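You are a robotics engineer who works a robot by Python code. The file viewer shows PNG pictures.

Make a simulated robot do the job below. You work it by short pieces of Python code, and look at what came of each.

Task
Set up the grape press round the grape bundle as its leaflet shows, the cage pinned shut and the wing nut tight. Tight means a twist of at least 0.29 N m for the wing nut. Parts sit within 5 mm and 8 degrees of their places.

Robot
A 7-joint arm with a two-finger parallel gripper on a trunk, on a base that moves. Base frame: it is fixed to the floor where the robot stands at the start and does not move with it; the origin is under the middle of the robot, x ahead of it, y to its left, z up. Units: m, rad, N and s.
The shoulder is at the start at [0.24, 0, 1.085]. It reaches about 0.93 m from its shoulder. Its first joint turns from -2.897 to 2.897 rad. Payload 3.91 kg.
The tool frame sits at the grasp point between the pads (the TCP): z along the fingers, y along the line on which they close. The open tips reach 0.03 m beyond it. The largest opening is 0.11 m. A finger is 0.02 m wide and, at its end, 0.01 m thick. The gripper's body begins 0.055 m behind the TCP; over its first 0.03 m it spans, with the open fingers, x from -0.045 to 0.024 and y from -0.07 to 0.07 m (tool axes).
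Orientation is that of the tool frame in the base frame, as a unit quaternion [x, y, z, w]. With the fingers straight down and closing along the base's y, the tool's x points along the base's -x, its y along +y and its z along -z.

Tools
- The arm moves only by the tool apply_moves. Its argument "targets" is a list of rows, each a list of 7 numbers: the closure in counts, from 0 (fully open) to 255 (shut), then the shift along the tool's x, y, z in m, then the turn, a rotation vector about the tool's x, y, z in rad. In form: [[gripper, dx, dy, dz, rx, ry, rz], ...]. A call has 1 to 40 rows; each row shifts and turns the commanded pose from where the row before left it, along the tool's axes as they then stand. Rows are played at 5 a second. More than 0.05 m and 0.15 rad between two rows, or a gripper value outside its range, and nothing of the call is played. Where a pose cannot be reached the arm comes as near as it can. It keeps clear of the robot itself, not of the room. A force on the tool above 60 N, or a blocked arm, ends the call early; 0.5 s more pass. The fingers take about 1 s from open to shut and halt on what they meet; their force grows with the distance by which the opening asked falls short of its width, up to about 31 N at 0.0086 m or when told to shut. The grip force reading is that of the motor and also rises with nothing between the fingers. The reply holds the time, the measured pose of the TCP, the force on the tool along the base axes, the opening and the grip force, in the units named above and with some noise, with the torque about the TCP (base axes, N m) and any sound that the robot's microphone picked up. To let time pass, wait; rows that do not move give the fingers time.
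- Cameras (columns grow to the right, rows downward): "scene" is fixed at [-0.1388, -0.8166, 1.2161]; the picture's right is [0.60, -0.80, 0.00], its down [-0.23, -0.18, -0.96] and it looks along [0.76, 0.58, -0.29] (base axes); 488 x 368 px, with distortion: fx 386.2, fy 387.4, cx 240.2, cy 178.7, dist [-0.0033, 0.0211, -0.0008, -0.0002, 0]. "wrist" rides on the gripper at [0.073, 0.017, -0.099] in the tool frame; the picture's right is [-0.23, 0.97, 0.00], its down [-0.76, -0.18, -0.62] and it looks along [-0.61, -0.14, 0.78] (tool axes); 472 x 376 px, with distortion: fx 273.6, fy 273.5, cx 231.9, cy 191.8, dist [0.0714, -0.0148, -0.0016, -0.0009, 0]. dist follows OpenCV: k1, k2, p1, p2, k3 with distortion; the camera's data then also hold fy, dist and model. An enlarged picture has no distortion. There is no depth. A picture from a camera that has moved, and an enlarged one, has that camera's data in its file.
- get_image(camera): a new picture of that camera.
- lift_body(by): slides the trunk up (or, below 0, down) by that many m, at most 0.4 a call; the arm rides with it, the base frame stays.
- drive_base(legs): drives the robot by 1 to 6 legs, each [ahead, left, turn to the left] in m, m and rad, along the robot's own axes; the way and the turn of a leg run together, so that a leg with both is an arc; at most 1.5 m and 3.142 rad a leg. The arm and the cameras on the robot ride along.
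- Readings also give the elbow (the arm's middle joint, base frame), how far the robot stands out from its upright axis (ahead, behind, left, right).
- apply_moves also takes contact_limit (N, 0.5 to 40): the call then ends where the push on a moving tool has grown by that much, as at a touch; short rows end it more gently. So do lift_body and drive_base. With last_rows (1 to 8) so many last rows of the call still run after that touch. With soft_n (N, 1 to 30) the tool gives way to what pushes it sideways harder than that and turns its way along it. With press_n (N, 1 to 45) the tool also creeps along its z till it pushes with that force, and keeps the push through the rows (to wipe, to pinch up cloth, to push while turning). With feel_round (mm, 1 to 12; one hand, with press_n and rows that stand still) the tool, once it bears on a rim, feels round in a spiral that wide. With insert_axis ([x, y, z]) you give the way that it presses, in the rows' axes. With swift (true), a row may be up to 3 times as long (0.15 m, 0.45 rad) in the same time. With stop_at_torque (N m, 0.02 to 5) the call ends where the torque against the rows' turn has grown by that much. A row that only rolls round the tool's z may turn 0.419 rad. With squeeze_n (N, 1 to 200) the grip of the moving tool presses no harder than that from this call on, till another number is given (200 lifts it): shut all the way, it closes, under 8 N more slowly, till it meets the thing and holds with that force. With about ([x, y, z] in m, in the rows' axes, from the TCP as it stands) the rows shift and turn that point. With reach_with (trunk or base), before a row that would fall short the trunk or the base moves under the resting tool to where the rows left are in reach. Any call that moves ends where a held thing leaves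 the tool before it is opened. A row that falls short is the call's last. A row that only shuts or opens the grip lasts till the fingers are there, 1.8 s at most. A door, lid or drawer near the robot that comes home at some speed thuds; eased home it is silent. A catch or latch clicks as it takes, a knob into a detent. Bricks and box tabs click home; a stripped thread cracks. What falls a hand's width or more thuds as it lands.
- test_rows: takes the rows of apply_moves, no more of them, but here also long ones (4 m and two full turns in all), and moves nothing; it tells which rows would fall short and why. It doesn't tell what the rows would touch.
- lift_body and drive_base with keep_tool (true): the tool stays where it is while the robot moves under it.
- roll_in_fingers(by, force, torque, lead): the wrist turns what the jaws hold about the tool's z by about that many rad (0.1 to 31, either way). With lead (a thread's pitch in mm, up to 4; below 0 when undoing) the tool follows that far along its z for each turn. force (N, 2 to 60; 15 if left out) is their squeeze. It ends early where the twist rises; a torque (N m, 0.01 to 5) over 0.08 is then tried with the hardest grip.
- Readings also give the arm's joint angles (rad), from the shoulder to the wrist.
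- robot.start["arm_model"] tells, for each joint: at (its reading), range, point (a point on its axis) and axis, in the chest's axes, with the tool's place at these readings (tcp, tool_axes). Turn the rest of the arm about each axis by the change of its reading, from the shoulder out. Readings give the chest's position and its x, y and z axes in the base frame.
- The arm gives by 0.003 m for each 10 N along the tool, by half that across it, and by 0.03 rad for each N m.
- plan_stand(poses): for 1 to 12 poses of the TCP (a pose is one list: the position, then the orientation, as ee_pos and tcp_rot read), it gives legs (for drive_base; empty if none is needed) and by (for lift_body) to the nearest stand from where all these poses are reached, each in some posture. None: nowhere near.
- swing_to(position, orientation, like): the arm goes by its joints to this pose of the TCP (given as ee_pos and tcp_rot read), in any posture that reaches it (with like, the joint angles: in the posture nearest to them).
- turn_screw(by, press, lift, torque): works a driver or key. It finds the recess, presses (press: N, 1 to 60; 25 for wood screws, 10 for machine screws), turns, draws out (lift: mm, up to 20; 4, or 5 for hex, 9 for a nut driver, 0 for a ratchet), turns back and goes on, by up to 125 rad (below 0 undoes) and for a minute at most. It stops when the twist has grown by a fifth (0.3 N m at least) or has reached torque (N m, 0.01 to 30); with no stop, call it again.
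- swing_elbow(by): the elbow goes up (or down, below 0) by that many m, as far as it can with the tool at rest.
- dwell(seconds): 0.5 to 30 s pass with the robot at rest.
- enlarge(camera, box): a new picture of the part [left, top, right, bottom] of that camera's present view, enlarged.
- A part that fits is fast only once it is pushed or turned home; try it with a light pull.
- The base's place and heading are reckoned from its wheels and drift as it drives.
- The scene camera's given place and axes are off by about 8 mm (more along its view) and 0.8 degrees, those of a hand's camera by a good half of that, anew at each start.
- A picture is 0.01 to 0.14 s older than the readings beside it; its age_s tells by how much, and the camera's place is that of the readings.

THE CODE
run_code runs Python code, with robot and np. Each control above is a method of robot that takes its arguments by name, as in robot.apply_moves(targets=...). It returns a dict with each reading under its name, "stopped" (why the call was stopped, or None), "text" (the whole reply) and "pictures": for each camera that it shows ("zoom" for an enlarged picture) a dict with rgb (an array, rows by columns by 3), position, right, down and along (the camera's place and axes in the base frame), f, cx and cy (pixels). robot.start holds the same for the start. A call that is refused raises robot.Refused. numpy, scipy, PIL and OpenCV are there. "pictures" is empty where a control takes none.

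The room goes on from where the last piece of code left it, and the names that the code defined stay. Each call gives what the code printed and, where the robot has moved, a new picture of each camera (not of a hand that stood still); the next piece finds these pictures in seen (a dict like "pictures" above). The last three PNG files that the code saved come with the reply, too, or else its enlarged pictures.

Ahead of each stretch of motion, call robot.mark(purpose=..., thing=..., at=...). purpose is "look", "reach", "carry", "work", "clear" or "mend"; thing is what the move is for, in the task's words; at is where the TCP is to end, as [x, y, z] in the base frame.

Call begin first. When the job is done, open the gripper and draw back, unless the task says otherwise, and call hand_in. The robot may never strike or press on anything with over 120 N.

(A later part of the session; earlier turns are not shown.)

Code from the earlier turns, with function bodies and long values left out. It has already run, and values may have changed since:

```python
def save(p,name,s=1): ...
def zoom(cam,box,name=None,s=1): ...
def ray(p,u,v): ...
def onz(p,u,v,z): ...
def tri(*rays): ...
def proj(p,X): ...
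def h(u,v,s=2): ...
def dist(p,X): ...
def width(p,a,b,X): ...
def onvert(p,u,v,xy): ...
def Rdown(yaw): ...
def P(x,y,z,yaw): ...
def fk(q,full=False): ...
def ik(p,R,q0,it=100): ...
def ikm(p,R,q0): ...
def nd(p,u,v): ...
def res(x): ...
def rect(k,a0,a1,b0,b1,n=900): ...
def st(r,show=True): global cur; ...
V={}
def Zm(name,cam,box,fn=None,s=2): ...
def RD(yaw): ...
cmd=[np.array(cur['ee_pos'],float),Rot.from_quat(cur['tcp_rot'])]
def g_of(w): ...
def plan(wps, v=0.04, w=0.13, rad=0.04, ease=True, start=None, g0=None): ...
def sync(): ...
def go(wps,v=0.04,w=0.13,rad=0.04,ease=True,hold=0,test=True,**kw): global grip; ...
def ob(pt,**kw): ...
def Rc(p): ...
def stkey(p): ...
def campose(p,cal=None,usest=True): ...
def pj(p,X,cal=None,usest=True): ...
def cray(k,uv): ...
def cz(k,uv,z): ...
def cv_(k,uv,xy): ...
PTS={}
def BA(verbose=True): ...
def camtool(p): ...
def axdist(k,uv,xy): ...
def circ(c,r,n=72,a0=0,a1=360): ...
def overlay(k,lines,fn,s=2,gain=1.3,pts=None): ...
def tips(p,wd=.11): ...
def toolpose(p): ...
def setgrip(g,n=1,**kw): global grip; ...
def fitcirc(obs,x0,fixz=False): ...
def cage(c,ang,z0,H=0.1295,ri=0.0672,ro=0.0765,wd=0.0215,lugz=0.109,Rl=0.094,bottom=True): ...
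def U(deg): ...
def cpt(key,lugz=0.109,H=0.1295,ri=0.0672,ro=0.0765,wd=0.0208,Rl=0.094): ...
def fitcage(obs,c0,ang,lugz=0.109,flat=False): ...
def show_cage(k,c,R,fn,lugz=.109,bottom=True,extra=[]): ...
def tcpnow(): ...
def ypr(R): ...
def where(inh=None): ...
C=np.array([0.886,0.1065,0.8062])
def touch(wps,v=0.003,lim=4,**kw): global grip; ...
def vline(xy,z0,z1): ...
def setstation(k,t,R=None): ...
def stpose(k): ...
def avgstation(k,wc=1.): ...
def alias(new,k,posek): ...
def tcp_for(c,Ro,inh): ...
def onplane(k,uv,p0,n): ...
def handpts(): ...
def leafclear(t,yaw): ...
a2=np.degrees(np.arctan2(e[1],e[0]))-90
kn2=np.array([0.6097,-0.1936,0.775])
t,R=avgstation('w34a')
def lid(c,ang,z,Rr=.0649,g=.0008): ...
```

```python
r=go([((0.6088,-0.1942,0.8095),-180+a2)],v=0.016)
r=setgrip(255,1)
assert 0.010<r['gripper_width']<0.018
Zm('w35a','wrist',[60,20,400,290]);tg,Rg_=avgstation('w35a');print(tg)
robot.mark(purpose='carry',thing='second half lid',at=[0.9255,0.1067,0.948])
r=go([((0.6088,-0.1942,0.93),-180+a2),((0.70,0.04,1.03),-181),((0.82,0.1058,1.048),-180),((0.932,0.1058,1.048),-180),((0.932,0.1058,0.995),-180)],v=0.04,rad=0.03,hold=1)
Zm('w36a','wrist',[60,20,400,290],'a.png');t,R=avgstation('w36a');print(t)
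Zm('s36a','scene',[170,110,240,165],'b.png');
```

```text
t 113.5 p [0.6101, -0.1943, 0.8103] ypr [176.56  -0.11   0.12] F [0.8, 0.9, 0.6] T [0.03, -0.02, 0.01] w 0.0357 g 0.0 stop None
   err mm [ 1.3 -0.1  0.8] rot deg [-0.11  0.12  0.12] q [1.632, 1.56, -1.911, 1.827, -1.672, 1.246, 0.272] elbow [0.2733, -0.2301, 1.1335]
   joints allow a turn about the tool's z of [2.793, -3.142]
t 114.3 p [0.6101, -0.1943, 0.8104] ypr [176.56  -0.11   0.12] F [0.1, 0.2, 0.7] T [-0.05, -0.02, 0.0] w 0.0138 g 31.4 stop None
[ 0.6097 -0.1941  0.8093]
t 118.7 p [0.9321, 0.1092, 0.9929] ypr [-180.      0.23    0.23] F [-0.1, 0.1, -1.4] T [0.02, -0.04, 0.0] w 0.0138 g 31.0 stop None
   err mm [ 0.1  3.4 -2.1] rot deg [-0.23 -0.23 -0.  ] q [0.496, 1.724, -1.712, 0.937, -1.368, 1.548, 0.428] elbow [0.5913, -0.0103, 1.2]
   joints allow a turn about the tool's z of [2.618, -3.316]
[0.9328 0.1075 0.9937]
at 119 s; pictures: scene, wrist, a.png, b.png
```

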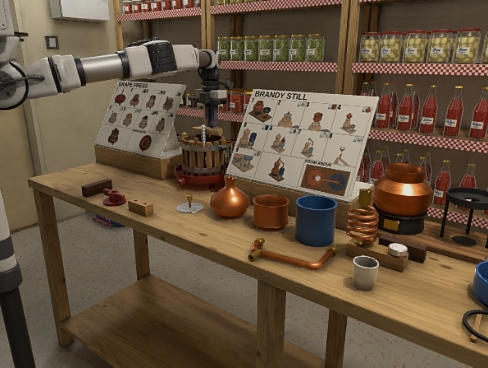

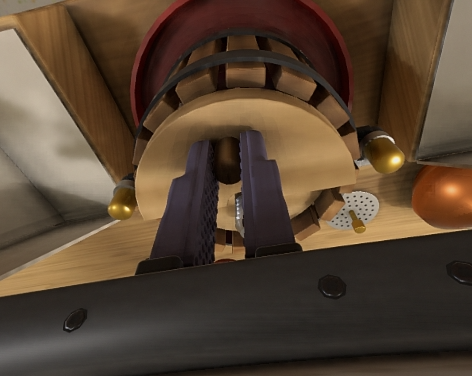

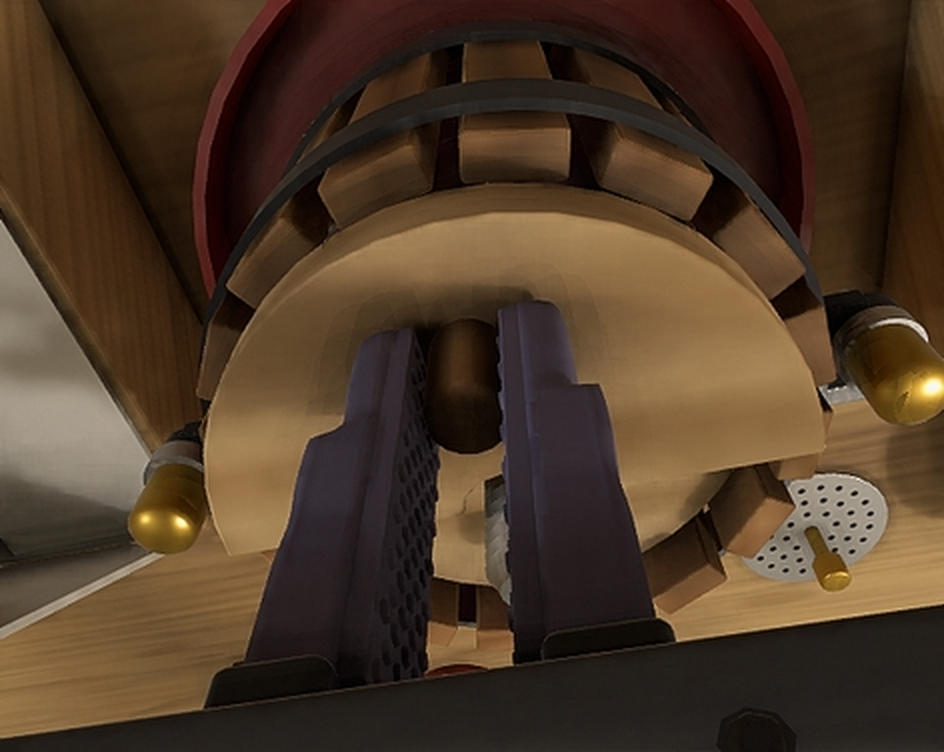

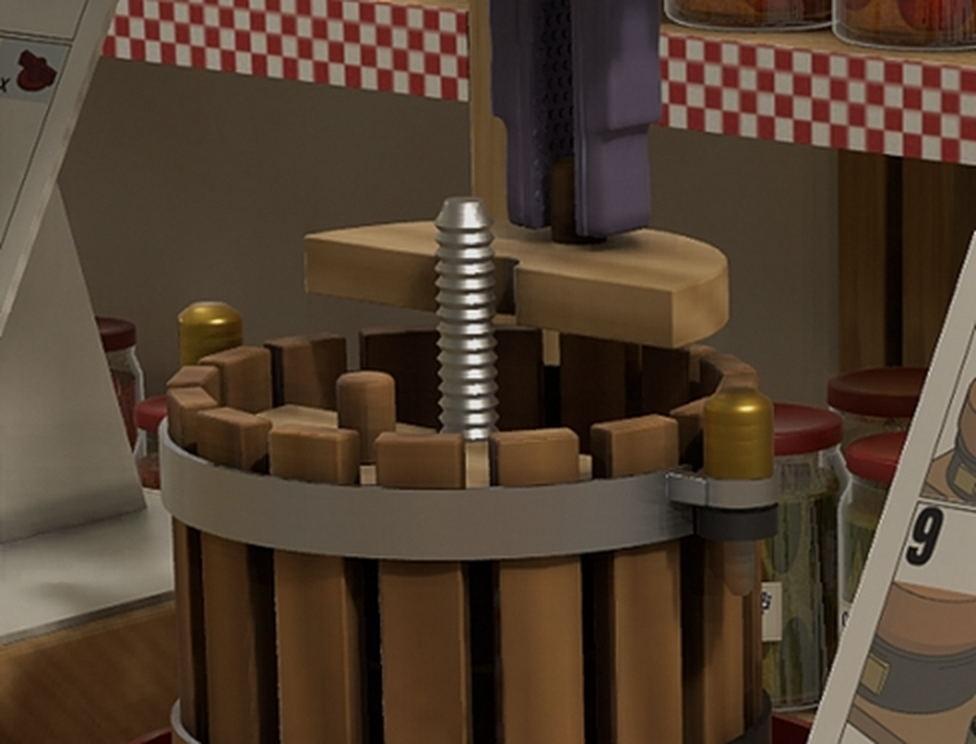

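```python
zt_=t[2]-(tg[2]-.7749)
q=[cz('w36a',uv,zt_) for uv in [(229,555),(824,451)]];print(q,np.linalg.norm(q[0]-q[1]))
e=q[0]-q[1];print(np.degrees(np.arctan2(e[1],e[0]))-90,(q[0]+q[1])/2)
print(tri(cray('w36a',(229,555)),cray('s36a',(304,237))),tri(cray('w36a',(824,451)),cray('s36a',(671,293))))
print('rim',fitcirc({'w36a':[(229,555),(824,451),(204,450),(520,213),(400,228),(640,232),(770,310),(240,335)]},[.893,.107,zt_,.065],True))
ca2,Ra2=fitcage({'w36a':{(3,'o',1,1):(458,130),(3,'o',-1,1):(571,128),(3,'i',1,1):(461,181),(3,'i',-1,1):(569,180),(4,'o',-1,1):(433,143),(4,'i',-1,1):(431,190),(4,'o',1,1):(318,185),(2,'i',-1,1):(689,221),(2,'o',-1,1):(712,177),(1,'o',-1,1):(805,273),(5,'o',1,1):(226,285)}},[.886,.1065,.7995],0,flat=True)
```

```text
[array([0.8945, 0.1725, 0.9593]), array([0.8942, 0.0425, 0.9593])] 0.12995294366319846
-0.1323392301896149 [0.8944 0.1075 0.9593]
(array([0.8943, 0.1725, 0.9587]), [0.0003, 0.0003]) (array([0.8935, 0.0421, 0.9584]), [0.0001, 0.0001])
rim (array([0.8931, 0.1076, 0.9593, 0.065 ]), array([-0.6,  0.6, -1.4, -2. ,  2. , -2.5,  0.8,  4.8, -0. ]))
c [0.8864 0.1075 0.801 ] yaw -0.66 tilt [0. 0.] lugs [0.8854 0.0135 0.91  ] [0.8875 0.2015 0.91  ] 
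 res [ 0.5  0.2 -0.1  0.1  0.2  0.  -0.2 -0.3 -4.6 -0.1  0.5 -0.5 -0.1  0.5 -0.   0.2  0.4  0.3 -0.  -0.2 -0.  -0.2  0.   0. ]
at 119 s; pictures: none, as the robot has not moved
```

```python
r=go([((0.9252,0.1055,0.991),-180),((0.9252,0.1055,0.983),-180)],v=0.008,rad=0.003,ease=False)
r=touch([((0.9252,0.1055,0.945),-180)],v=0.004,lim=4)
Zm('w37a','wrist',[60,20,400,290],'a.png');t,R=avgstation('w37a');print(t)
```

```text
t 119.4 p [0.9262, 0.1078, 0.9824] ypr [-180.      0.23    0.23] F [0.5, 0.2, -0.4] T [-0.01, 0.0, 0.02] w 0.0138 g 30.5 stop None
   err mm [ 1.   2.3 -0.6] rot deg [-0.23 -0.23 -0.  ] q [0.525, 1.716, -1.716, 0.997, -1.375, 1.527, 0.456] elbow [0.5853, -0.0194, 1.1974]
   joints allow a turn about the tool's z of [2.618, -3.316]
t 122.1 p [0.9253, 0.1083, 0.9487] ypr [179.89   0.23   0.23] F [-1.0, 0.5, 0.5] T [0.05, 0.02, -0.01] w 0.0138 g 30.6 stop stopped in row 10: the force on the tool changed by as much as was asked; the commanded pose now lies on the row's line, as far along as the tool got
[0.9252 0.107  0.9484]
at 122 s; pictures: scene, wrist, a.png
```

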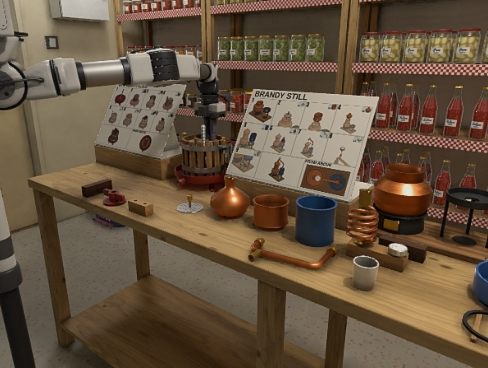

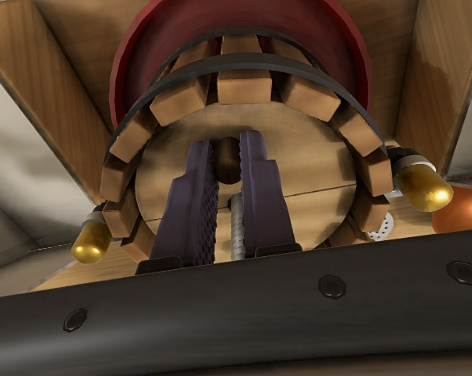

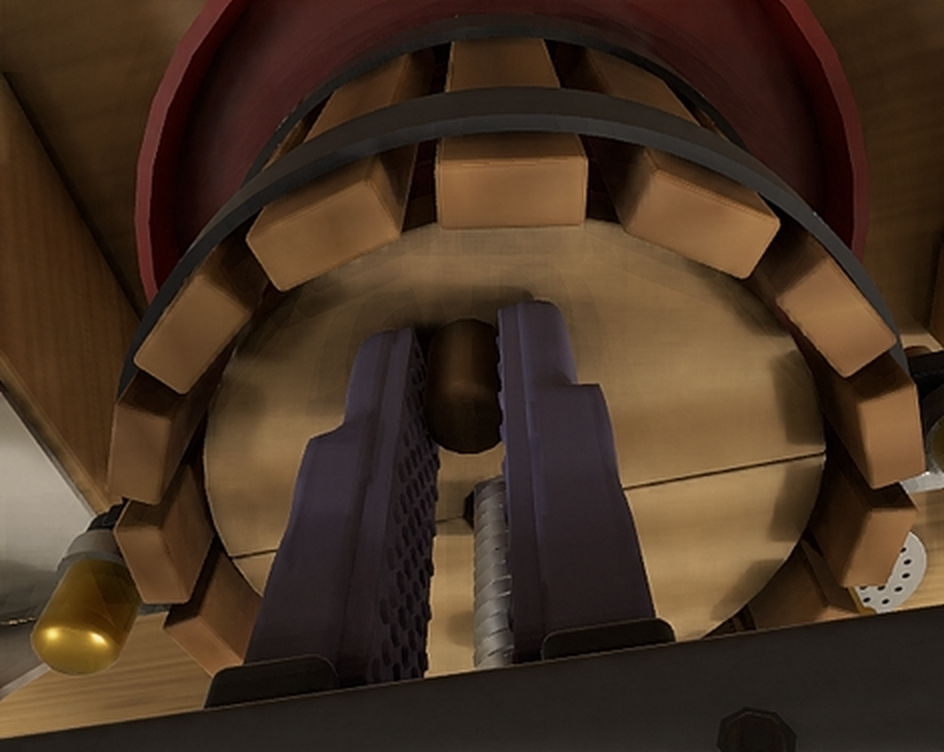

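```python
q=[cz('w1b',uv,.794) for uv in [(105,139),(190,115),(163,469),(235,447)]];print(q)
print(tri(cray('w1b',(105,139)),cray('S_lid',(457,420))),tri(cray('w1b',(163,469)),cray('S_lid',(849,305))),tri(cray('w1b',(190,115)),cray('S_lid',(386,402))))
bc=np.mean(q,0);e=q[2]+q[3]-q[0]-q[1];ab=np.degrees(np.arctan2(e[1],e[0]));print(bc,ab)
gb=bc-.023*U(ab)
robot.mark(purpose='clear',thing='second half lid',at=[0.92,0.107,1.03])
r=setgrip(g_of(.028),2)
r=go([((0.9252,0.1055,1.015),-180),((0.915,0.108,1.03),-180)],v=0.03,rad=0.012,ease=False)
Zm('w38a','wrist',[60,20,400,290]);avgstation('w38a')
robot.mark(purpose='reach',thing='block',at=[gb[0],gb[1],0.8125])
r=go([((0.80,0.14,1.035),-180),((gb[0]+.02,gb[1]-.02,0.93),-180+ab,g_of(.046)),((gb[0],gb[1],0.855),-180+ab)],rad=0.05)
Zm('w39a','wrist',[90,0,370,220]);t,R=avgstation('w39a');print(t)
def block(c,ang,z0,L=.104,W=.0255,H=.034):
    c=np.array([c[0],c[1],z0]);q=np.array([c+sx*L/2*U(ang)+sy*W/2*U(ang+90) for sx,sy in [(1,1),(1,-1),(-1,-1),(-1,1),(1,1)]]);return [q,q+[0,0,H]]
overlay('w39a',block(bc,ab,.76),'a.png');overlay('w38a',lid(C,180,.9142)+lid(C,0,.9142),'b.png')
```

```text
[array([0.5321, 0.3109, 0.794 ]), array([0.5315, 0.336 , 0.794 ]), array([0.6345, 0.3167, 0.794 ]), array([0.6326, 0.3407, 0.794 ])]
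(array([0.532 , 0.3108, 0.7946]), [0.0001, 0.0001]) (array([0.6349, 0.3167, 0.7934]), [0.0002, 0.0002]) (array([0.5313, 0.3362, 0.7938]), [0.0003, 0.0003])
[0.5827 0.3261 0.794 ] 2.9574452472074433
t 123.1 p [0.9254, 0.1082, 0.9486] ypr [-179.66    0.23    0.12] F [-0.3, 0.4, -0.2] T [0.02, -0.01, -0.02] w 0.0278 g 0.1 stop None
t 124.1 p [0.9138, 0.1098, 1.0298] ypr [-179.66    0.34    0.12] F [-0.4, -0.2, -0.2] T [-0.02, -0.01, 0.0] w 0.0278 g 0.1 stop None
   err mm [-1.2  1.8 -0.2] rot deg [-0.11 -0.34  0.34] q [0.553, 1.782, -1.679, 1.045, -1.339, 1.583, 0.473] elbow [0.5794, -0.0265, 1.2195]
   joints allow a turn about the tool's z of [2.618, -3.491]
t 127.4 p [0.559, 0.3265, 0.8538] ypr [-176.91    0.23    0.01] F [-0.1, 0.3, 0.2] T [0.02, -0.02, 0.02] w 0.046 g 0.0 stop None
   err mm [-0.7  1.6 -1.2] rot deg [ 0.01 -0.23  0.14] q [0.494, 1.71, -1.918, 2.269, -1.691, 1.215, 1.719] elbow [0.5909, -0.0104, 1.1859]
   joints allow a turn about the tool's z of [1.222, -4.712]
[0.5597 0.3255 0.8541]
at 127 s; pictures: scene, wrist, a.png, b.png
```

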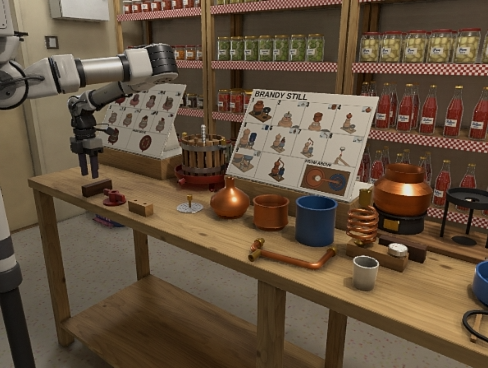

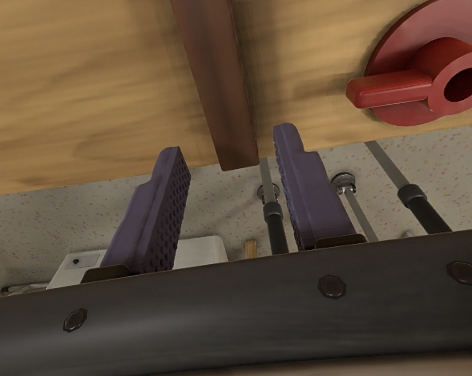

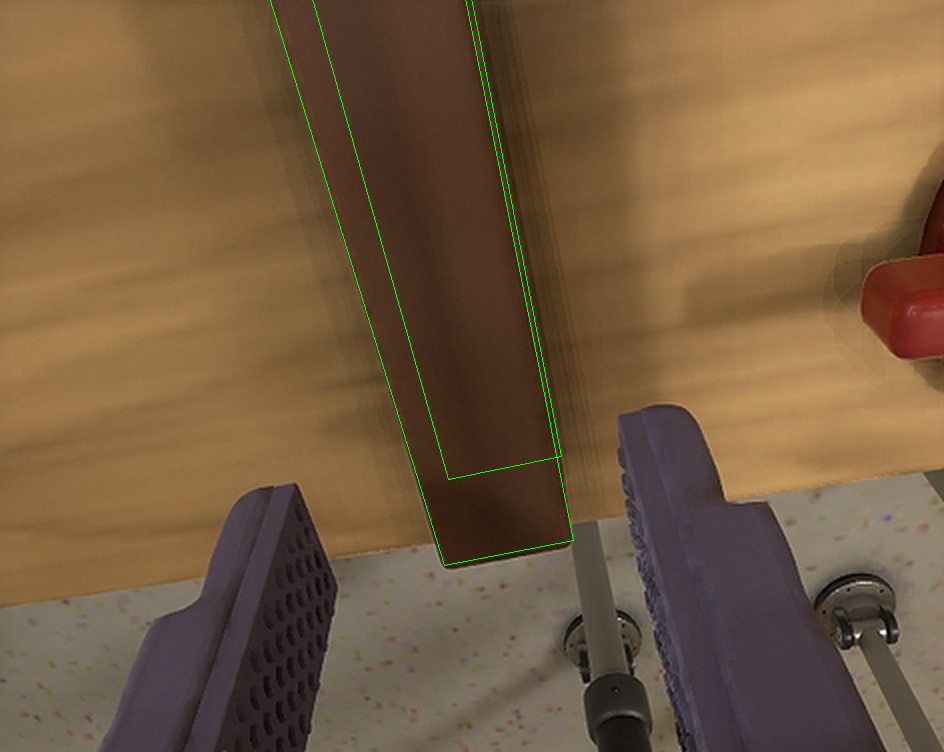

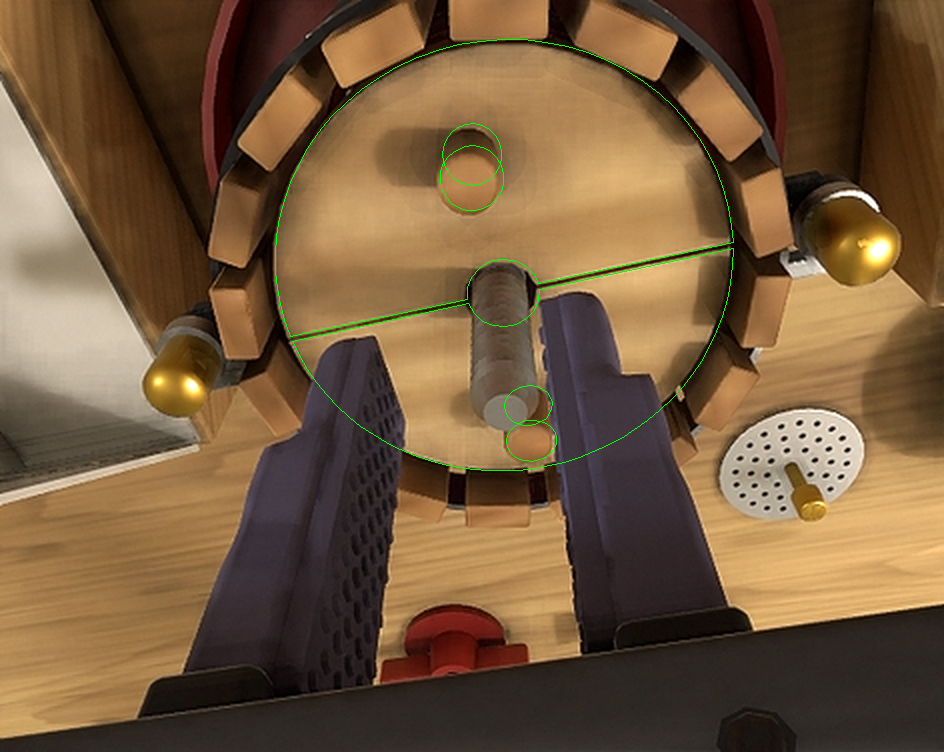

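```python
r=go([((gb[0]-.0005,gb[1]-.0003,0.814),-180+ab)],v=0.016)
r=setgrip(255,1)
assert 0.02<r['gripper_width']<0.028
Zm('w40a','wrist',[90,0,370,220]);tg,Rg_=avgstation('w40a');print(tg)
robot.mark(purpose='carry',thing='block',at=[0.863,0.1302,0.968])
r=go([((gb[0],gb[1],0.88),-180+ab),((0.70,0.16,1.01),-180),((0.80,0.134,1.01),-180),((0.861,0.132,1.004),-180)],v=0.035,rad=0.04,hold=1)
Zm('w41a','wrist',[90,0,370,220],'a.png');t,R=avgstation('w41a');print(t)
Zm('s41a','scene',[170,110,240,165],'b.png');
```

```text
t 128.9 p [0.5584, 0.3244, 0.8135] ypr [-176.91    0.23    0.01] F [-0.3, -0.7, 0.0] T [-0.03, -0.01, 0.02] w 0.046 g 0.0 stop None
   err mm [-0.8 -0.2 -0.5] rot deg [ 0.01 -0.23  0.14] q [0.469, 1.648, -2.011, 2.234, -1.792, 1.178, 1.738] elbow [0.5963, -0.0065, 1.1613]
   joints allow a turn about the tool's z of [1.571, -4.712]
t 129.7 p [0.5584, 0.3243, 0.8136] ypr [-176.91    0.23    0.01] F [-0.2, 0.1, 0.8] T [0.02, -0.04, 0.0] w 0.0252 g 31.1 stop None
[0.5588 0.3244 0.8137]
t 133.3 p [0.861, 0.1343, 1.0043] ypr [-179.66   -0.11   -0.11] F [-0.6, 0.0, -0.5] T [0.02, 0.03, 0.0] w 0.0252 g 31.0 stop None
   err mm [0.  2.3 0.3] rot deg [0.11 0.11 0.34] q [0.67, 1.801, -1.702, 1.36, -1.314, 1.494, 0.654] elbow [0.5579, -0.0589, 1.2295]
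   joints allow a turn about the tool's z of [2.443, -3.665]
[0.8612 0.1333 1.0037]
at 133 s; pictures: scene, wrist, a.png, b.png
```

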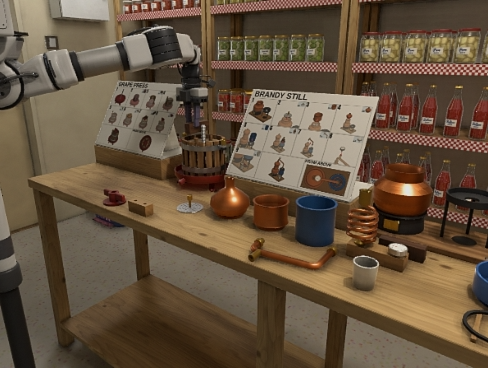

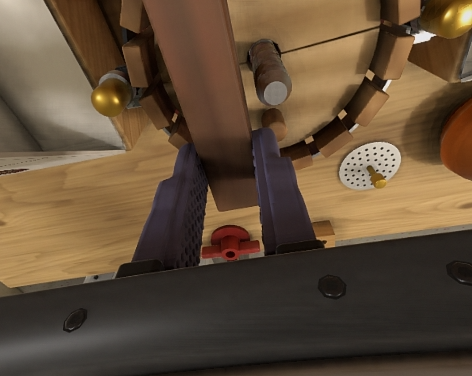

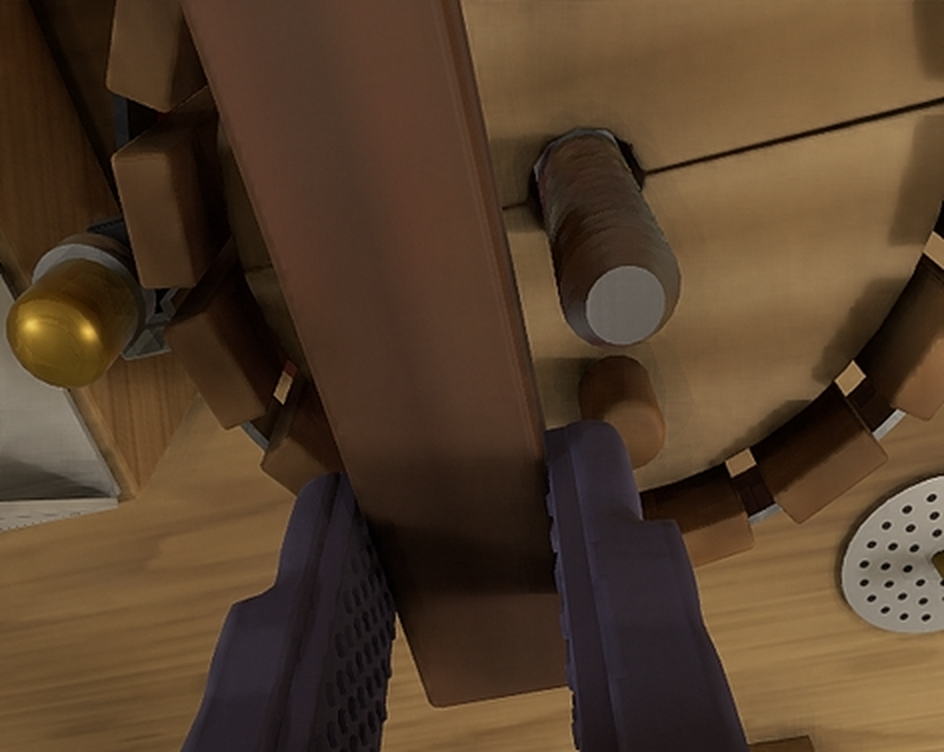

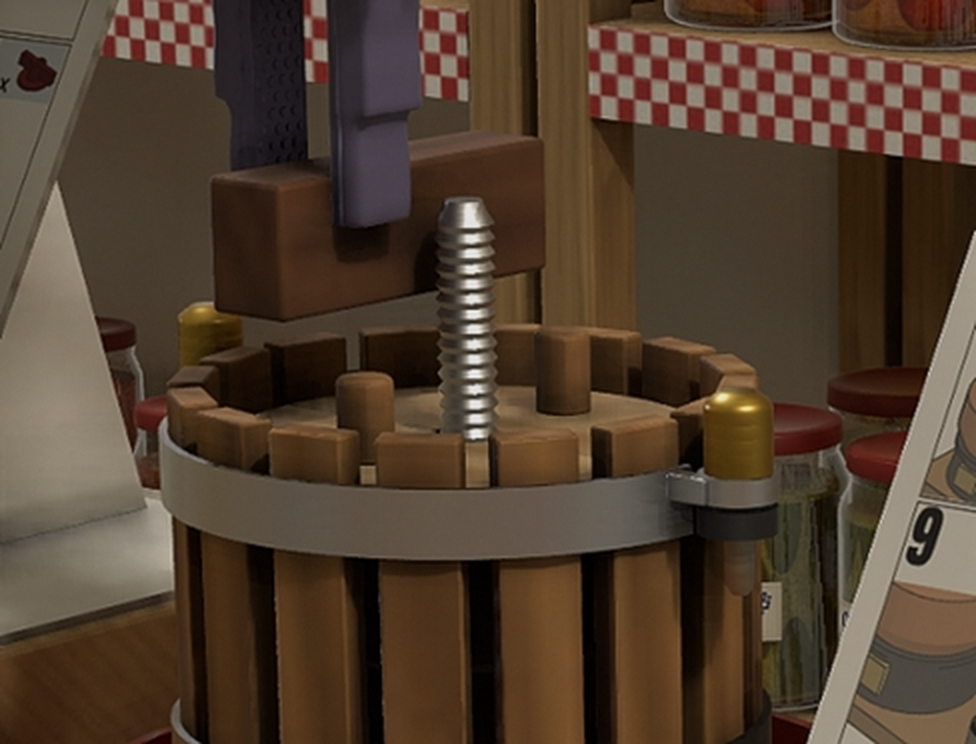

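```python
zt_=t[2]-(tg[2]-.794)
q=[cz('w41a',uv,zt_) for uv in [(432,708),(565,686),(181,0),(345,470),(461,0),(545,430)]];print(q)
print('yaw',np.degrees(np.arctan2(*(q[2]-q[3])[[1,0]])),np.degrees(np.arctan2(*(q[4]-q[5])[[1,0]])))
tp=fitcirc({'w41a':[(586,306),(665,304),(625,266),(626,344)]},[.886,.1065,.9766,.0048],True);print(tp)
bk=np.array([q[0][0]+.052,(q[2][1]+q[3][1]+q[4][1]+q[5][1])/4]);print(bk)
overlay('s41a',block(bk,0,zt_-.034),'a.png')
```

```text
[array([0.8317, 0.1461, 0.984 ]), array([0.8316, 0.1243, 0.984 ]), array([0.9291, 0.1462, 0.984 ]), array([0.876 , 0.1465, 0.984 ]), array([0.923 , 0.1194, 0.984 ]), array([0.8759, 0.1195, 0.984 ])]
yaw -0.2975867715191362 -0.20299734199980513
(array([0.8867, 0.1069, 0.9766, 0.005 ]), array([ 0.1,  0.1, -0.1, -0.1, -0. ]))
[0.8837 0.1329]
at 133 s; pictures: a.png
```

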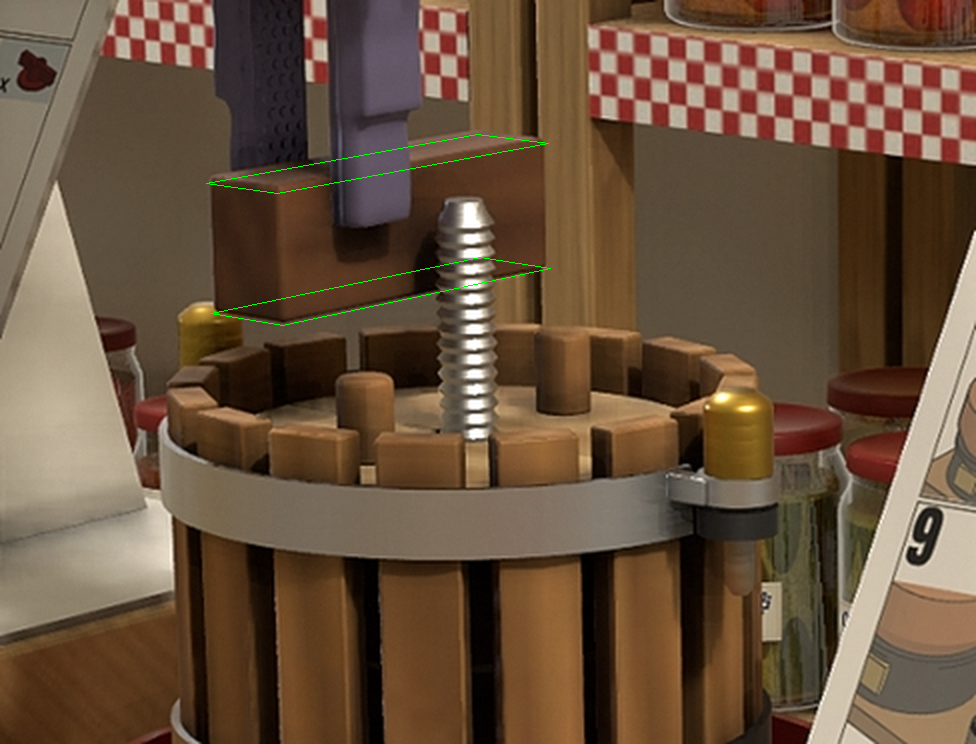

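```python
r=go([((0.8633,0.1296,0.999),-180),((0.8633,0.1296,0.992),-180)],v=0.007,rad=0.003,ease=False)
r=touch([((0.8633,0.1296,0.964),-180)],v=0.004,lim=4)
Zm('w42a','wrist',[90,0,370,220],'a.png');t,R=avgstation('w42a');print(t)
zt_=t[2]-(tg[2]-.794)
```

```text
t 134.0 p [0.8624, 0.1319, 0.9897] ypr [-179.66   -0.11   -0.11] F [-0.5, -0.4, -1.2] T [-0.02, -0.01, 0.0] w 0.0252 g 31.0 stop None
   err mm [-0.9  2.3 -2.3] rot deg [0.11 0.11 0.34] q [0.67, 1.785, -1.716, 1.356, -1.326, 1.478, 0.649] elbow [0.5597, -0.0601, 1.2204]
   joints allow a turn about the tool's z of [2.443, -3.665]
t 136.0 p [0.8633, 0.1322, 0.9676] ypr [-179.54    0.12   -0.11] F [0.5, -0.8, 0.0] T [-0.02, -0.07, -0.01] w 0.0252 g 30.7 stop stopped in row 7: the force on the tool changed by as much as was asked; the commanded pose now lies on the row's line, as far along as the tool got
[0.8639 0.131  0.9676]
at 136 s; pictures: scene, wrist, a.png
```

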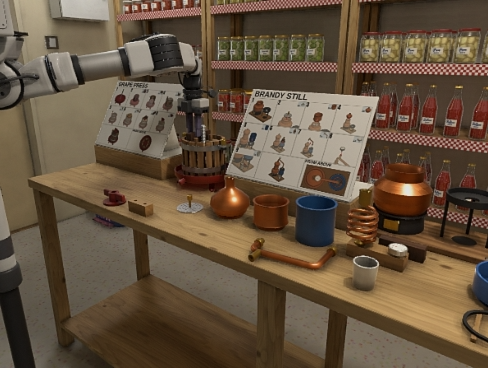

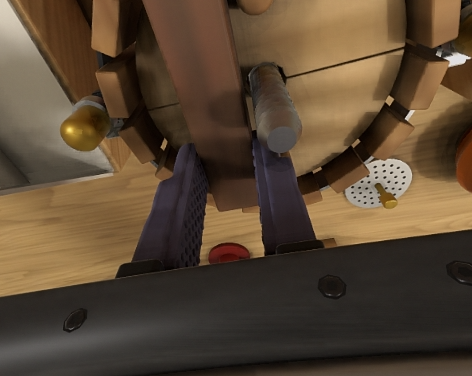

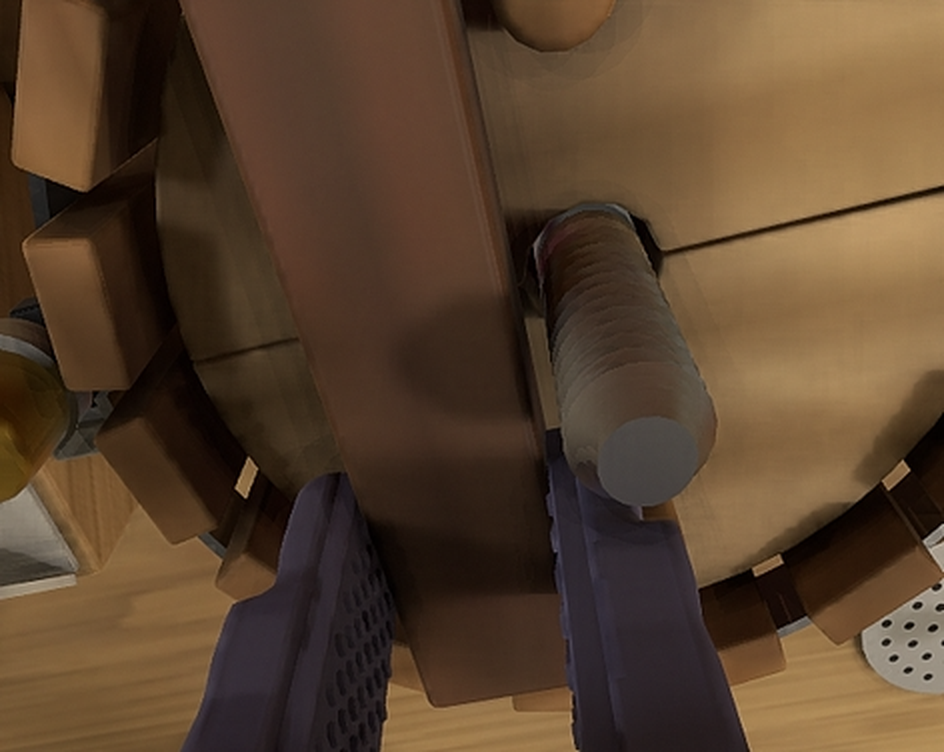

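```python
tp=fitcirc({'w42a':[(598,462),(698,459),(648,416),(648,506)]},[.886,.1065,.9766,.0048],True);print(tp)
q=[cz('w42a',uv,zt_) for uv in [(432,708),(181,0),(345,470),(461,0),(545,430)]];print('block rel. spindle',q[0][0]+.052-tp[0][0],np.mean([a[1] for a in q[1:]])-tp[0][1])
a=cz('S_blk2',(750,568),.76);print('bottom corner',a,cv_('S_blk2',(778,395),a))
q=[cz('S_blk2',uv,.794) for uv in [(181,232),(222,186),(812,340),(778,395)]];print(q)
print('rack',cz('S_blk2',(482,686),.76),cz('S_blk2',(548,592),.76),'board',cz('S_blk2',(805,402),.76))
Zm('s42a','scene',[325,150,465,270],'a.png');
```

```text
(array([0.8871, 0.107 , 0.9766, 0.0049]), array([-0.2, -0.2,  0.3,  0.3,  0. ]))
block rel. spindle -0.0006820363800598139 0.023655849997774578
bottom corner [ 0.7493 -0.6826  0.76  ] [ 0.7493 -0.6825  0.7937]
[array([ 0.7495, -0.5796,  0.794 ]), array([ 0.7738, -0.5794,  0.794 ]), array([ 0.7743, -0.6826,  0.794 ]), array([ 0.7487, -0.6826,  0.794 ])]
rack [ 0.6803 -0.6561  0.76  ] [ 0.7192 -0.6566  0.76  ] board [ 0.8208 -0.6761  0.76  ]
at 136 s; pictures: a.png
```

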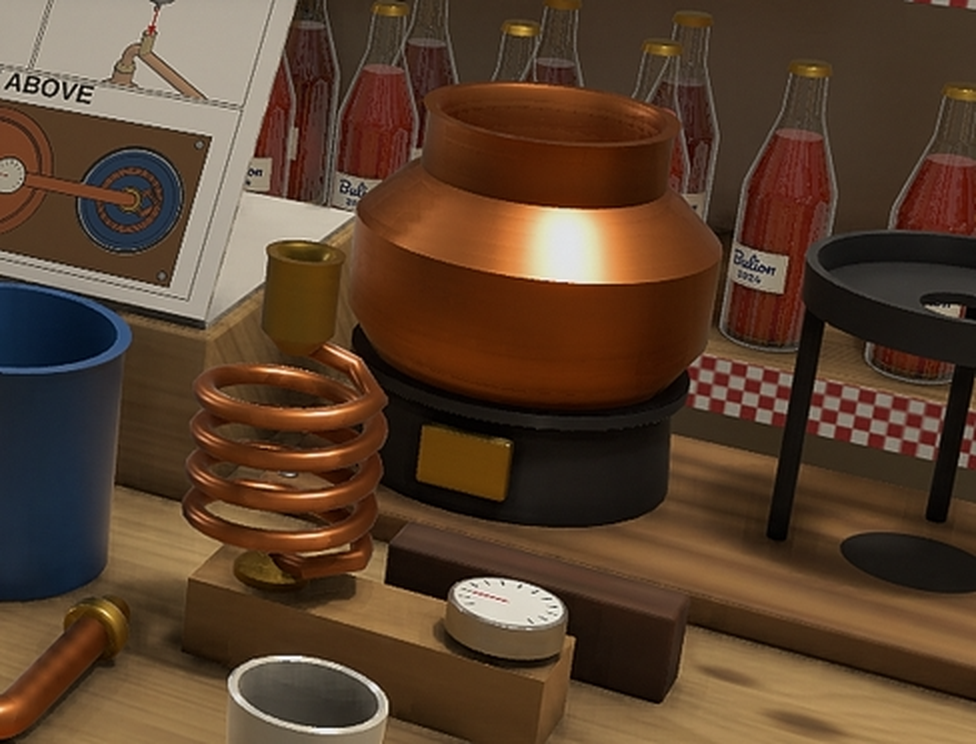

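```python
print('caster',cz('w21a',(45,215),0.03),cz('w15a',(836,352),.03),cz('w15a',(690,368),.03),cz('w39a',(855,605),.03),cz('w39a',(600,640),.03),cz('w34a',(505,535),.03))
print('tubes in w10a',cz('w10a',(20,255),.03),cz('w10a',(215,450),.03))
zb=cv_('S_blk2',(812,325),cz('S_blk2',(805,402),.76))[2];print('board top',zb)
bo=fitcirc({'s42a':[(385,490),(450,517),(520,526),(600,522),(650,507),(668,488)]},[.9,-.58,zb,.07],True);print(bo)
for uv in [(353,260),(722,280),(424,150),(670,170),(425,100),(680,120)]: print(uv,round(axdist('s42a',uv,bo[0]),4),cv_('s42a',uv,bo[0])[2].round(3))
co=cz('s42a',(268,574),.797);print('coil',co,[ (round(axdist('s42a',uv,co),3),cv_('s42a',uv,co)[2].round(3)) for uv in [(193,392),(388,400),(305,250),(350,355)]])
```

```text
caster [ 0.1563 -0.0305  0.03  ] [-0.1264 -0.0148  0.03  ] [-0.1073  0.2934  0.03  ] [-0.1155 -0.017   0.03  ] [-0.1161  0.2922  0.03  ] [-0.1537 -0.0154  0.03  ]
tubes in w10a [-0.1857  0.2924  0.03  ] [-0.1543 -0.2806  0.03  ]
board top 0.7756876490904733
(array([ 0.9044, -0.5755,  0.7757,  0.0712]), array([-2. ,  3.9,  1.8, -1.2, -1.2,  0.7, -0. ]))
(353, 260) -0.0657 0.858
(722, 280) 0.079 0.871
(424, 150) -0.0422 0.911
(670, 170) 0.0535 0.914
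(425, 100) -0.0442 0.933
(680, 120) 0.0543 0.936
coil [ 0.6906 -0.5534  0.797 ] [(np.float64(-0.033), np.float64(0.866)), (np.float64(0.035), np.float64(0.873)), (np.float64(0.001), np.float64(0.925)), (np.float64(0.02), np.float64(0.888))]
at 136 s; pictures: none, as the robot has not moved
```

```python
robot.mark(purpose='clear',thing='block',at=[0.85,0.125,1.02])
r=setgrip(g_of(.034),2)
r=go([((0.8633,0.1296,1.0),-180),((0.845,0.128,1.025),-180)],v=0.025,rad=0.012,ease=False)
Zm('w43a','wrist',[60,0,400,250]);avgstation('w43a')
overlay('w43a',block([.886,.1302],0,.9142),'a.png')
robot.mark(purpose='reach',thing='second block',at=[0.7616,-0.656,0.814])
r=go([((0.73,0.06,1.03),-140,g_of(.04))],v=0.04)
b0=np.array(cur['robot x, y, heading']);c0=cmd[0].copy();e0=np.array(cur['ee_pos'])
r=st(robot.drive_base(legs=[[0.03,-0.31,0]]));print(r['text'])
```

```text
t 137.0 p [0.8634, 0.1322, 0.9676] ypr [-179.54    0.12   -0.11] F [0.7, -0.1, -0.3] T [0.0, 0.03, -0.02] w 0.0342 g 0.0 stop None
t 138.1 p [0.8437, 0.1295, 1.0265] ypr [-179.54    0.23   -0.11] F [0.2, 1.0, -0.1] T [0.01, 0.0, 0.01] w 0.0342 g 0.1 stop None
   err mm [-1.3  1.5  1.5] rot deg [ 0.11 -0.23  0.46] q [0.717, 1.841, -1.672, 1.429, -1.29, 1.51, 0.681] elbow [0.5459, -0.0747, 1.2452]
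   joints allow a turn about the tool's z of [2.443, -3.665]
t 140.3 p [0.7307, 0.0603, 1.0306] ypr [-139.65   -0.11   -0.04] F [0.3, -0.4, -0.2] T [0.01, -0.02, 0.01] w 0.0401 g 0.1 stop None
   err mm [0.7 0.3 0.6] rot deg [-0.04  0.11  0.35] q [1.103, 1.841, -1.546, 1.876, -1.306, 1.517, 0.063] elbow [0.4462, -0.166, 1.2471]
   joints allow a turn about the tool's z of [2.967, -2.967]
t 143.4 p [0.7589, -0.255, 1.0304] ypr [-139.65   -0.15    0.07] F [0.5, -0.5, -0.7] T [-0.05, 0.01, 0.03] w 0.0401 g 0.1 stop None
time_s: 143.4
ee_pos: [0.7589, -0.255, 1.0304]
tcp_rot: [0.939, 0.345, -0.001, 0.001]
wrist_force: [0.5, -0.5, -0.7]
wrist_torque: [-0.05, 0.01, 0.03]
gripper_width: 0.0401
grasp_force: 0.1
joint angles: [1.103, 1.841, -1.546, 1.874, -1.306, 1.515, 0.063]
elbow: [0.4792, -0.4815, 1.2459]
trunk travel left (down, up): [-0.665, 0.018]
robot x, y, heading: [0.05, -0.186, -0.005]
stands out: [0.803, 0.34, 0.34, 0.368]
chest position: [0.1903, -0.1858, 1.1496]
chest axes: [[1.0, -0.0026, 0.0], [0.0026, 1.0, -0.0004], [0.0, 0.0004, 1.0]]
at 143 s; pictures: scene, wrist, a.png
```

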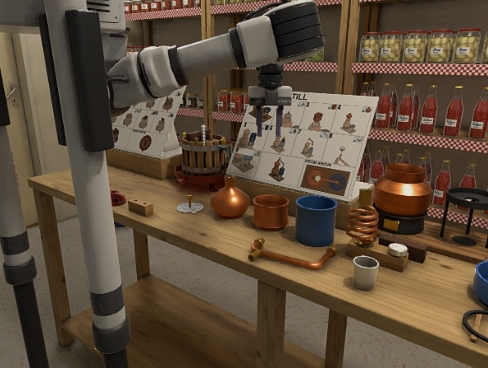

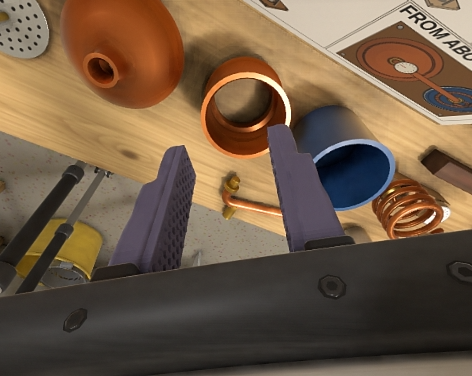

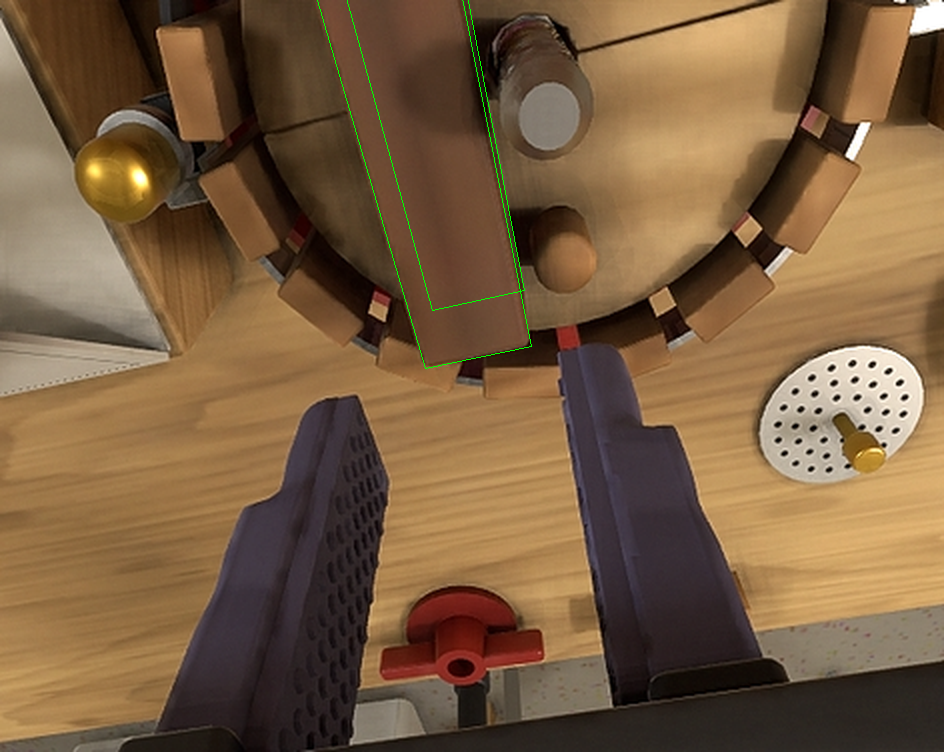

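```python
Zm('w44a','wrist',[0,0,300,240]);t0,R0_=toolpose(V['w44a']);cmd[0]=(t0+np.array(cur['ee_pos']))/2;cmd[1]=RD(-140)
avgstation('w44a')
r=go([((0.755,-0.56,1.02),-95),((0.76,-0.645,1.0),-90),((0.76,-0.65,0.94),-90)],rad=0.04)
Zm('w45a','wrist',[0,0,472,300],'a.png');t,R=avgstation('w45a');print(t)
Zm('s45a','scene',[345,140,475,270],'b.png')
overlay('w45a',block([.7616,-.631],90,.76),'a.png');overlay('s45a',block([.7616,-.631],90,.76),'b.png',pts=tips(V['s45a'],.04));overlay('w44a',[circ([.7121,-.1508,.8711],.0135)],'c.png',pts=list(PTS.values()))
```

```text
t 146.5 p [0.7639, -0.6514, 0.9416] ypr [-89.84  -0.16  -0.  ] F [0.2, -0.8, 0.3] T [0.03, 0.02, 0.01] w 0.0401 g 0.1 stop None
   err mm [ 3.9 -1.4  1.6] rot deg [-0.16 -0.    0.16] q [1.285, 1.602, -1.639, 1.025, -1.51, 1.527, -1.838] elbow [0.4235, -0.5221, 1.1591]
   joints allow a turn about the tool's z of [4.887, -1.047]
[ 0.7621 -0.6507  0.9405]
at 146 s; pictures: scene, wrist, a.png, b.png, c.png
```

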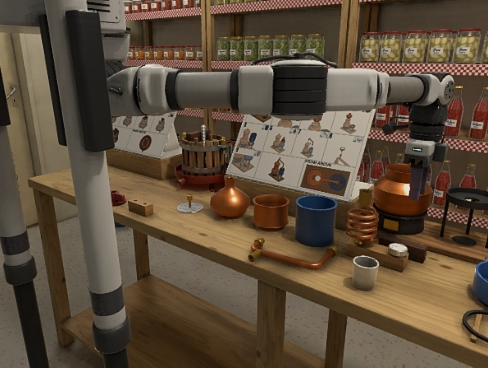

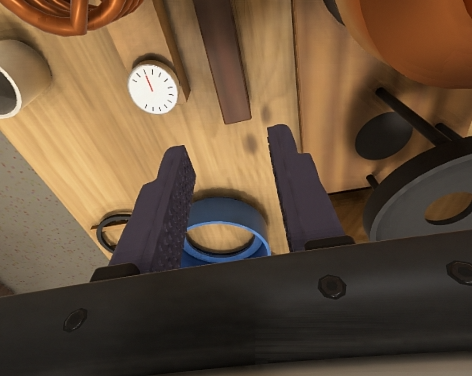

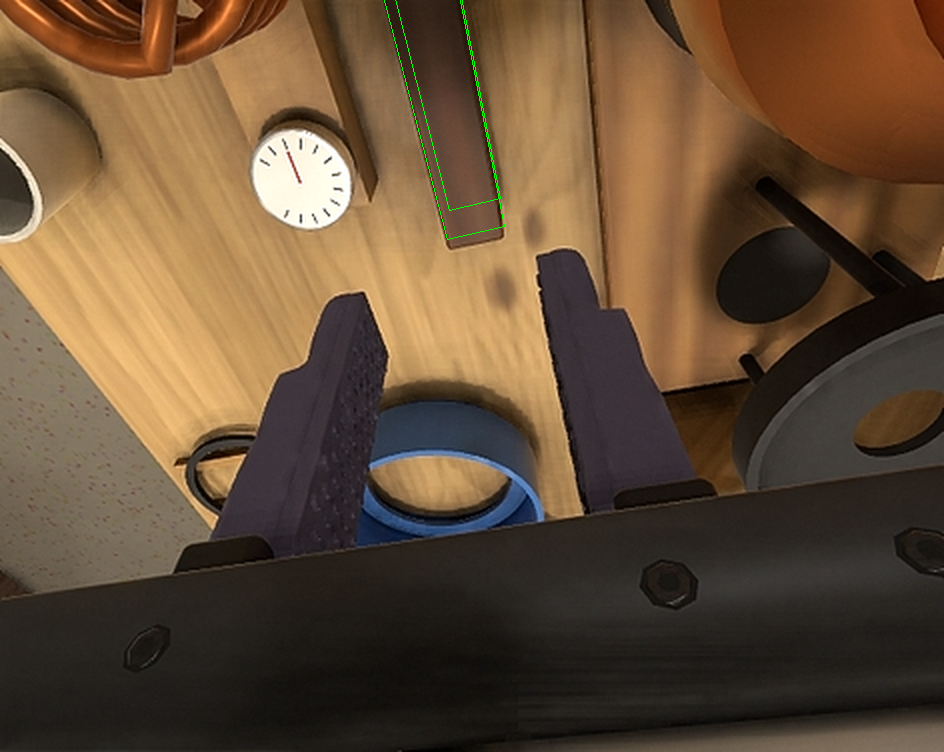

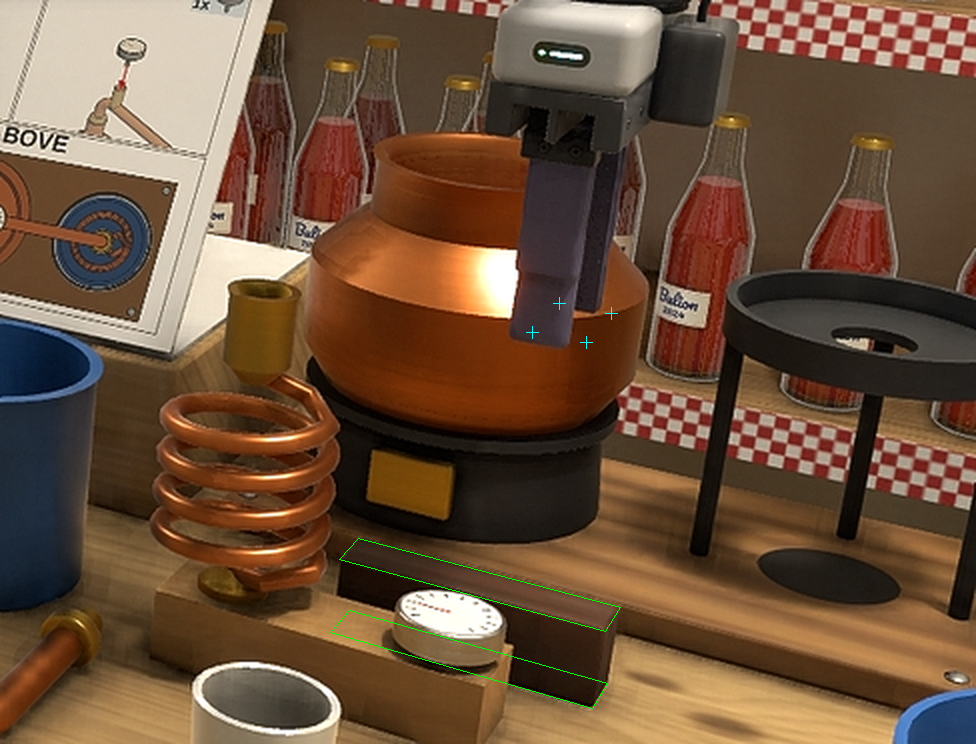

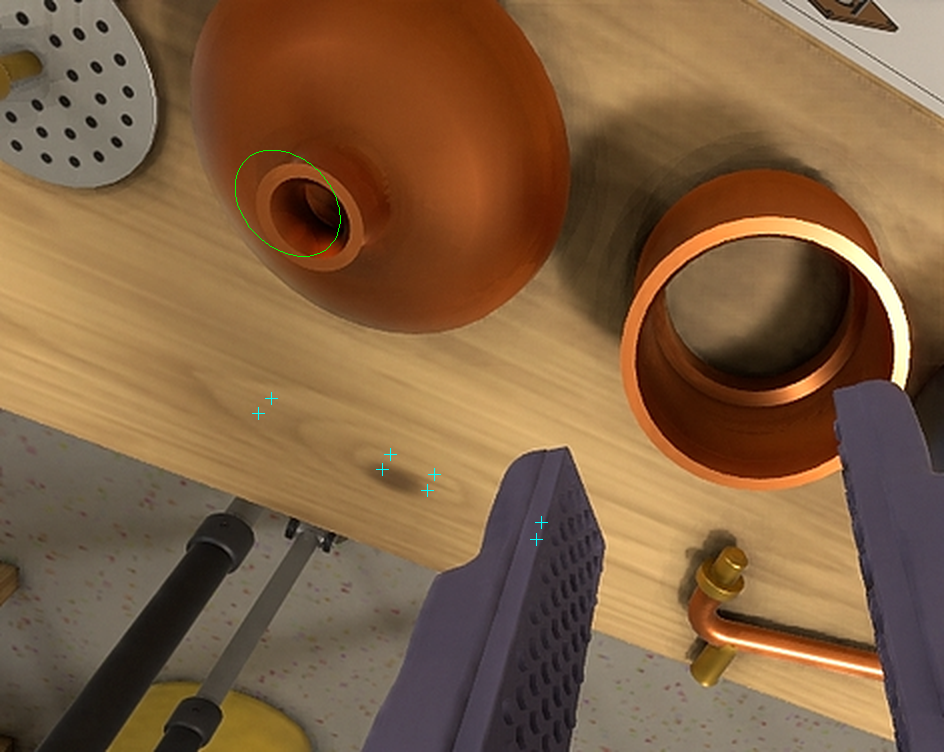

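```python
q=[cz('w45a',uv,.794) for uv in [(449,249),(504,237),(385,0),(462,0)]];print(q)
print('neck now',cz('w44a',(311,216),.8711))
sc=cz('s45a',(828,576),.776);print('stand',sc,axdist('s45a',(724,300),sc),cv_('s45a',(875,335),sc),'in wrist frame',cz('w45a',(773,275),.776))
print('stand edge',cz('w45a',(735,440),.88),cz('w45a',(790,340),.88),'boiler edge',cz('w45a',(680,30),.87),cz('w45a',(760,140),.87))
print('coil edge',cz('w45a',(140,77),.872),cz('w45a',(270,20),.85),'thermo',cz('w45a',(353,178),.81),'rack',cz('w45a',(370,201),.76))
```

```text
[array([ 0.7483, -0.6875,  0.794 ]), array([ 0.7733, -0.6875,  0.794 ]), array([ 0.749, -0.593,  0.794]), array([ 0.775, -0.599,  0.794])]
neck now [ 0.712  -0.1568  0.8711]
stand [ 0.8998 -0.7418  0.776 ] -0.057071925983527394 [ 0.8998 -0.7417  0.8868] in wrist frame [ 0.8991 -0.7453  0.776 ]
stand edge [ 0.8442 -0.746   0.88  ] [ 0.8585 -0.7039  0.88  ] boiler edge [ 0.8266 -0.6109  0.87  ] [ 0.8478 -0.6418  0.87  ]
coil edge [ 0.6945 -0.5904  0.872 ] [ 0.7247 -0.5874  0.85  ] thermo [ 0.7215 -0.6436  0.81  ] rack [ 0.7125 -0.67    0.76  ]
at 146 s; pictures: none, as the robot has not moved
```

```python
r=go([((0.7592,-0.6595,0.90),-90.5),((0.7592,-0.6595,0.858),-90.5)],v=0.025,rad=0.02)
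Zm('w46a','wrist',[90,0,370,220]);t,R=avgstation('w46a',wc=0.01);print(t)
overlay('w46a',block([.7614,-.636],89.5,.76),'a.png')
Zm('s46a','scene',[345,160,475,270],'b.png');
```

```text
t 147.9 p [0.7619, -0.6611, 0.859] ypr [-90.32   0.     0.  ] F [-1.0, -0.4, -0.5] T [0.01, -0.01, 0.0] w 0.0401 g 0.0 stop None
   err mm [ 2.7 -1.6  1. ] rot deg [0.   0.   0.18] q [1.255, 1.491, -1.698, 0.941, -1.56, 1.421, -1.876] elbow [0.433, -0.5184, 1.1174]
   joints allow a turn about the tool's z of [4.887, -1.047]
[ 0.7622 -0.6609  0.8587]
at 148 s; pictures: scene, wrist, a.png, b.png
```

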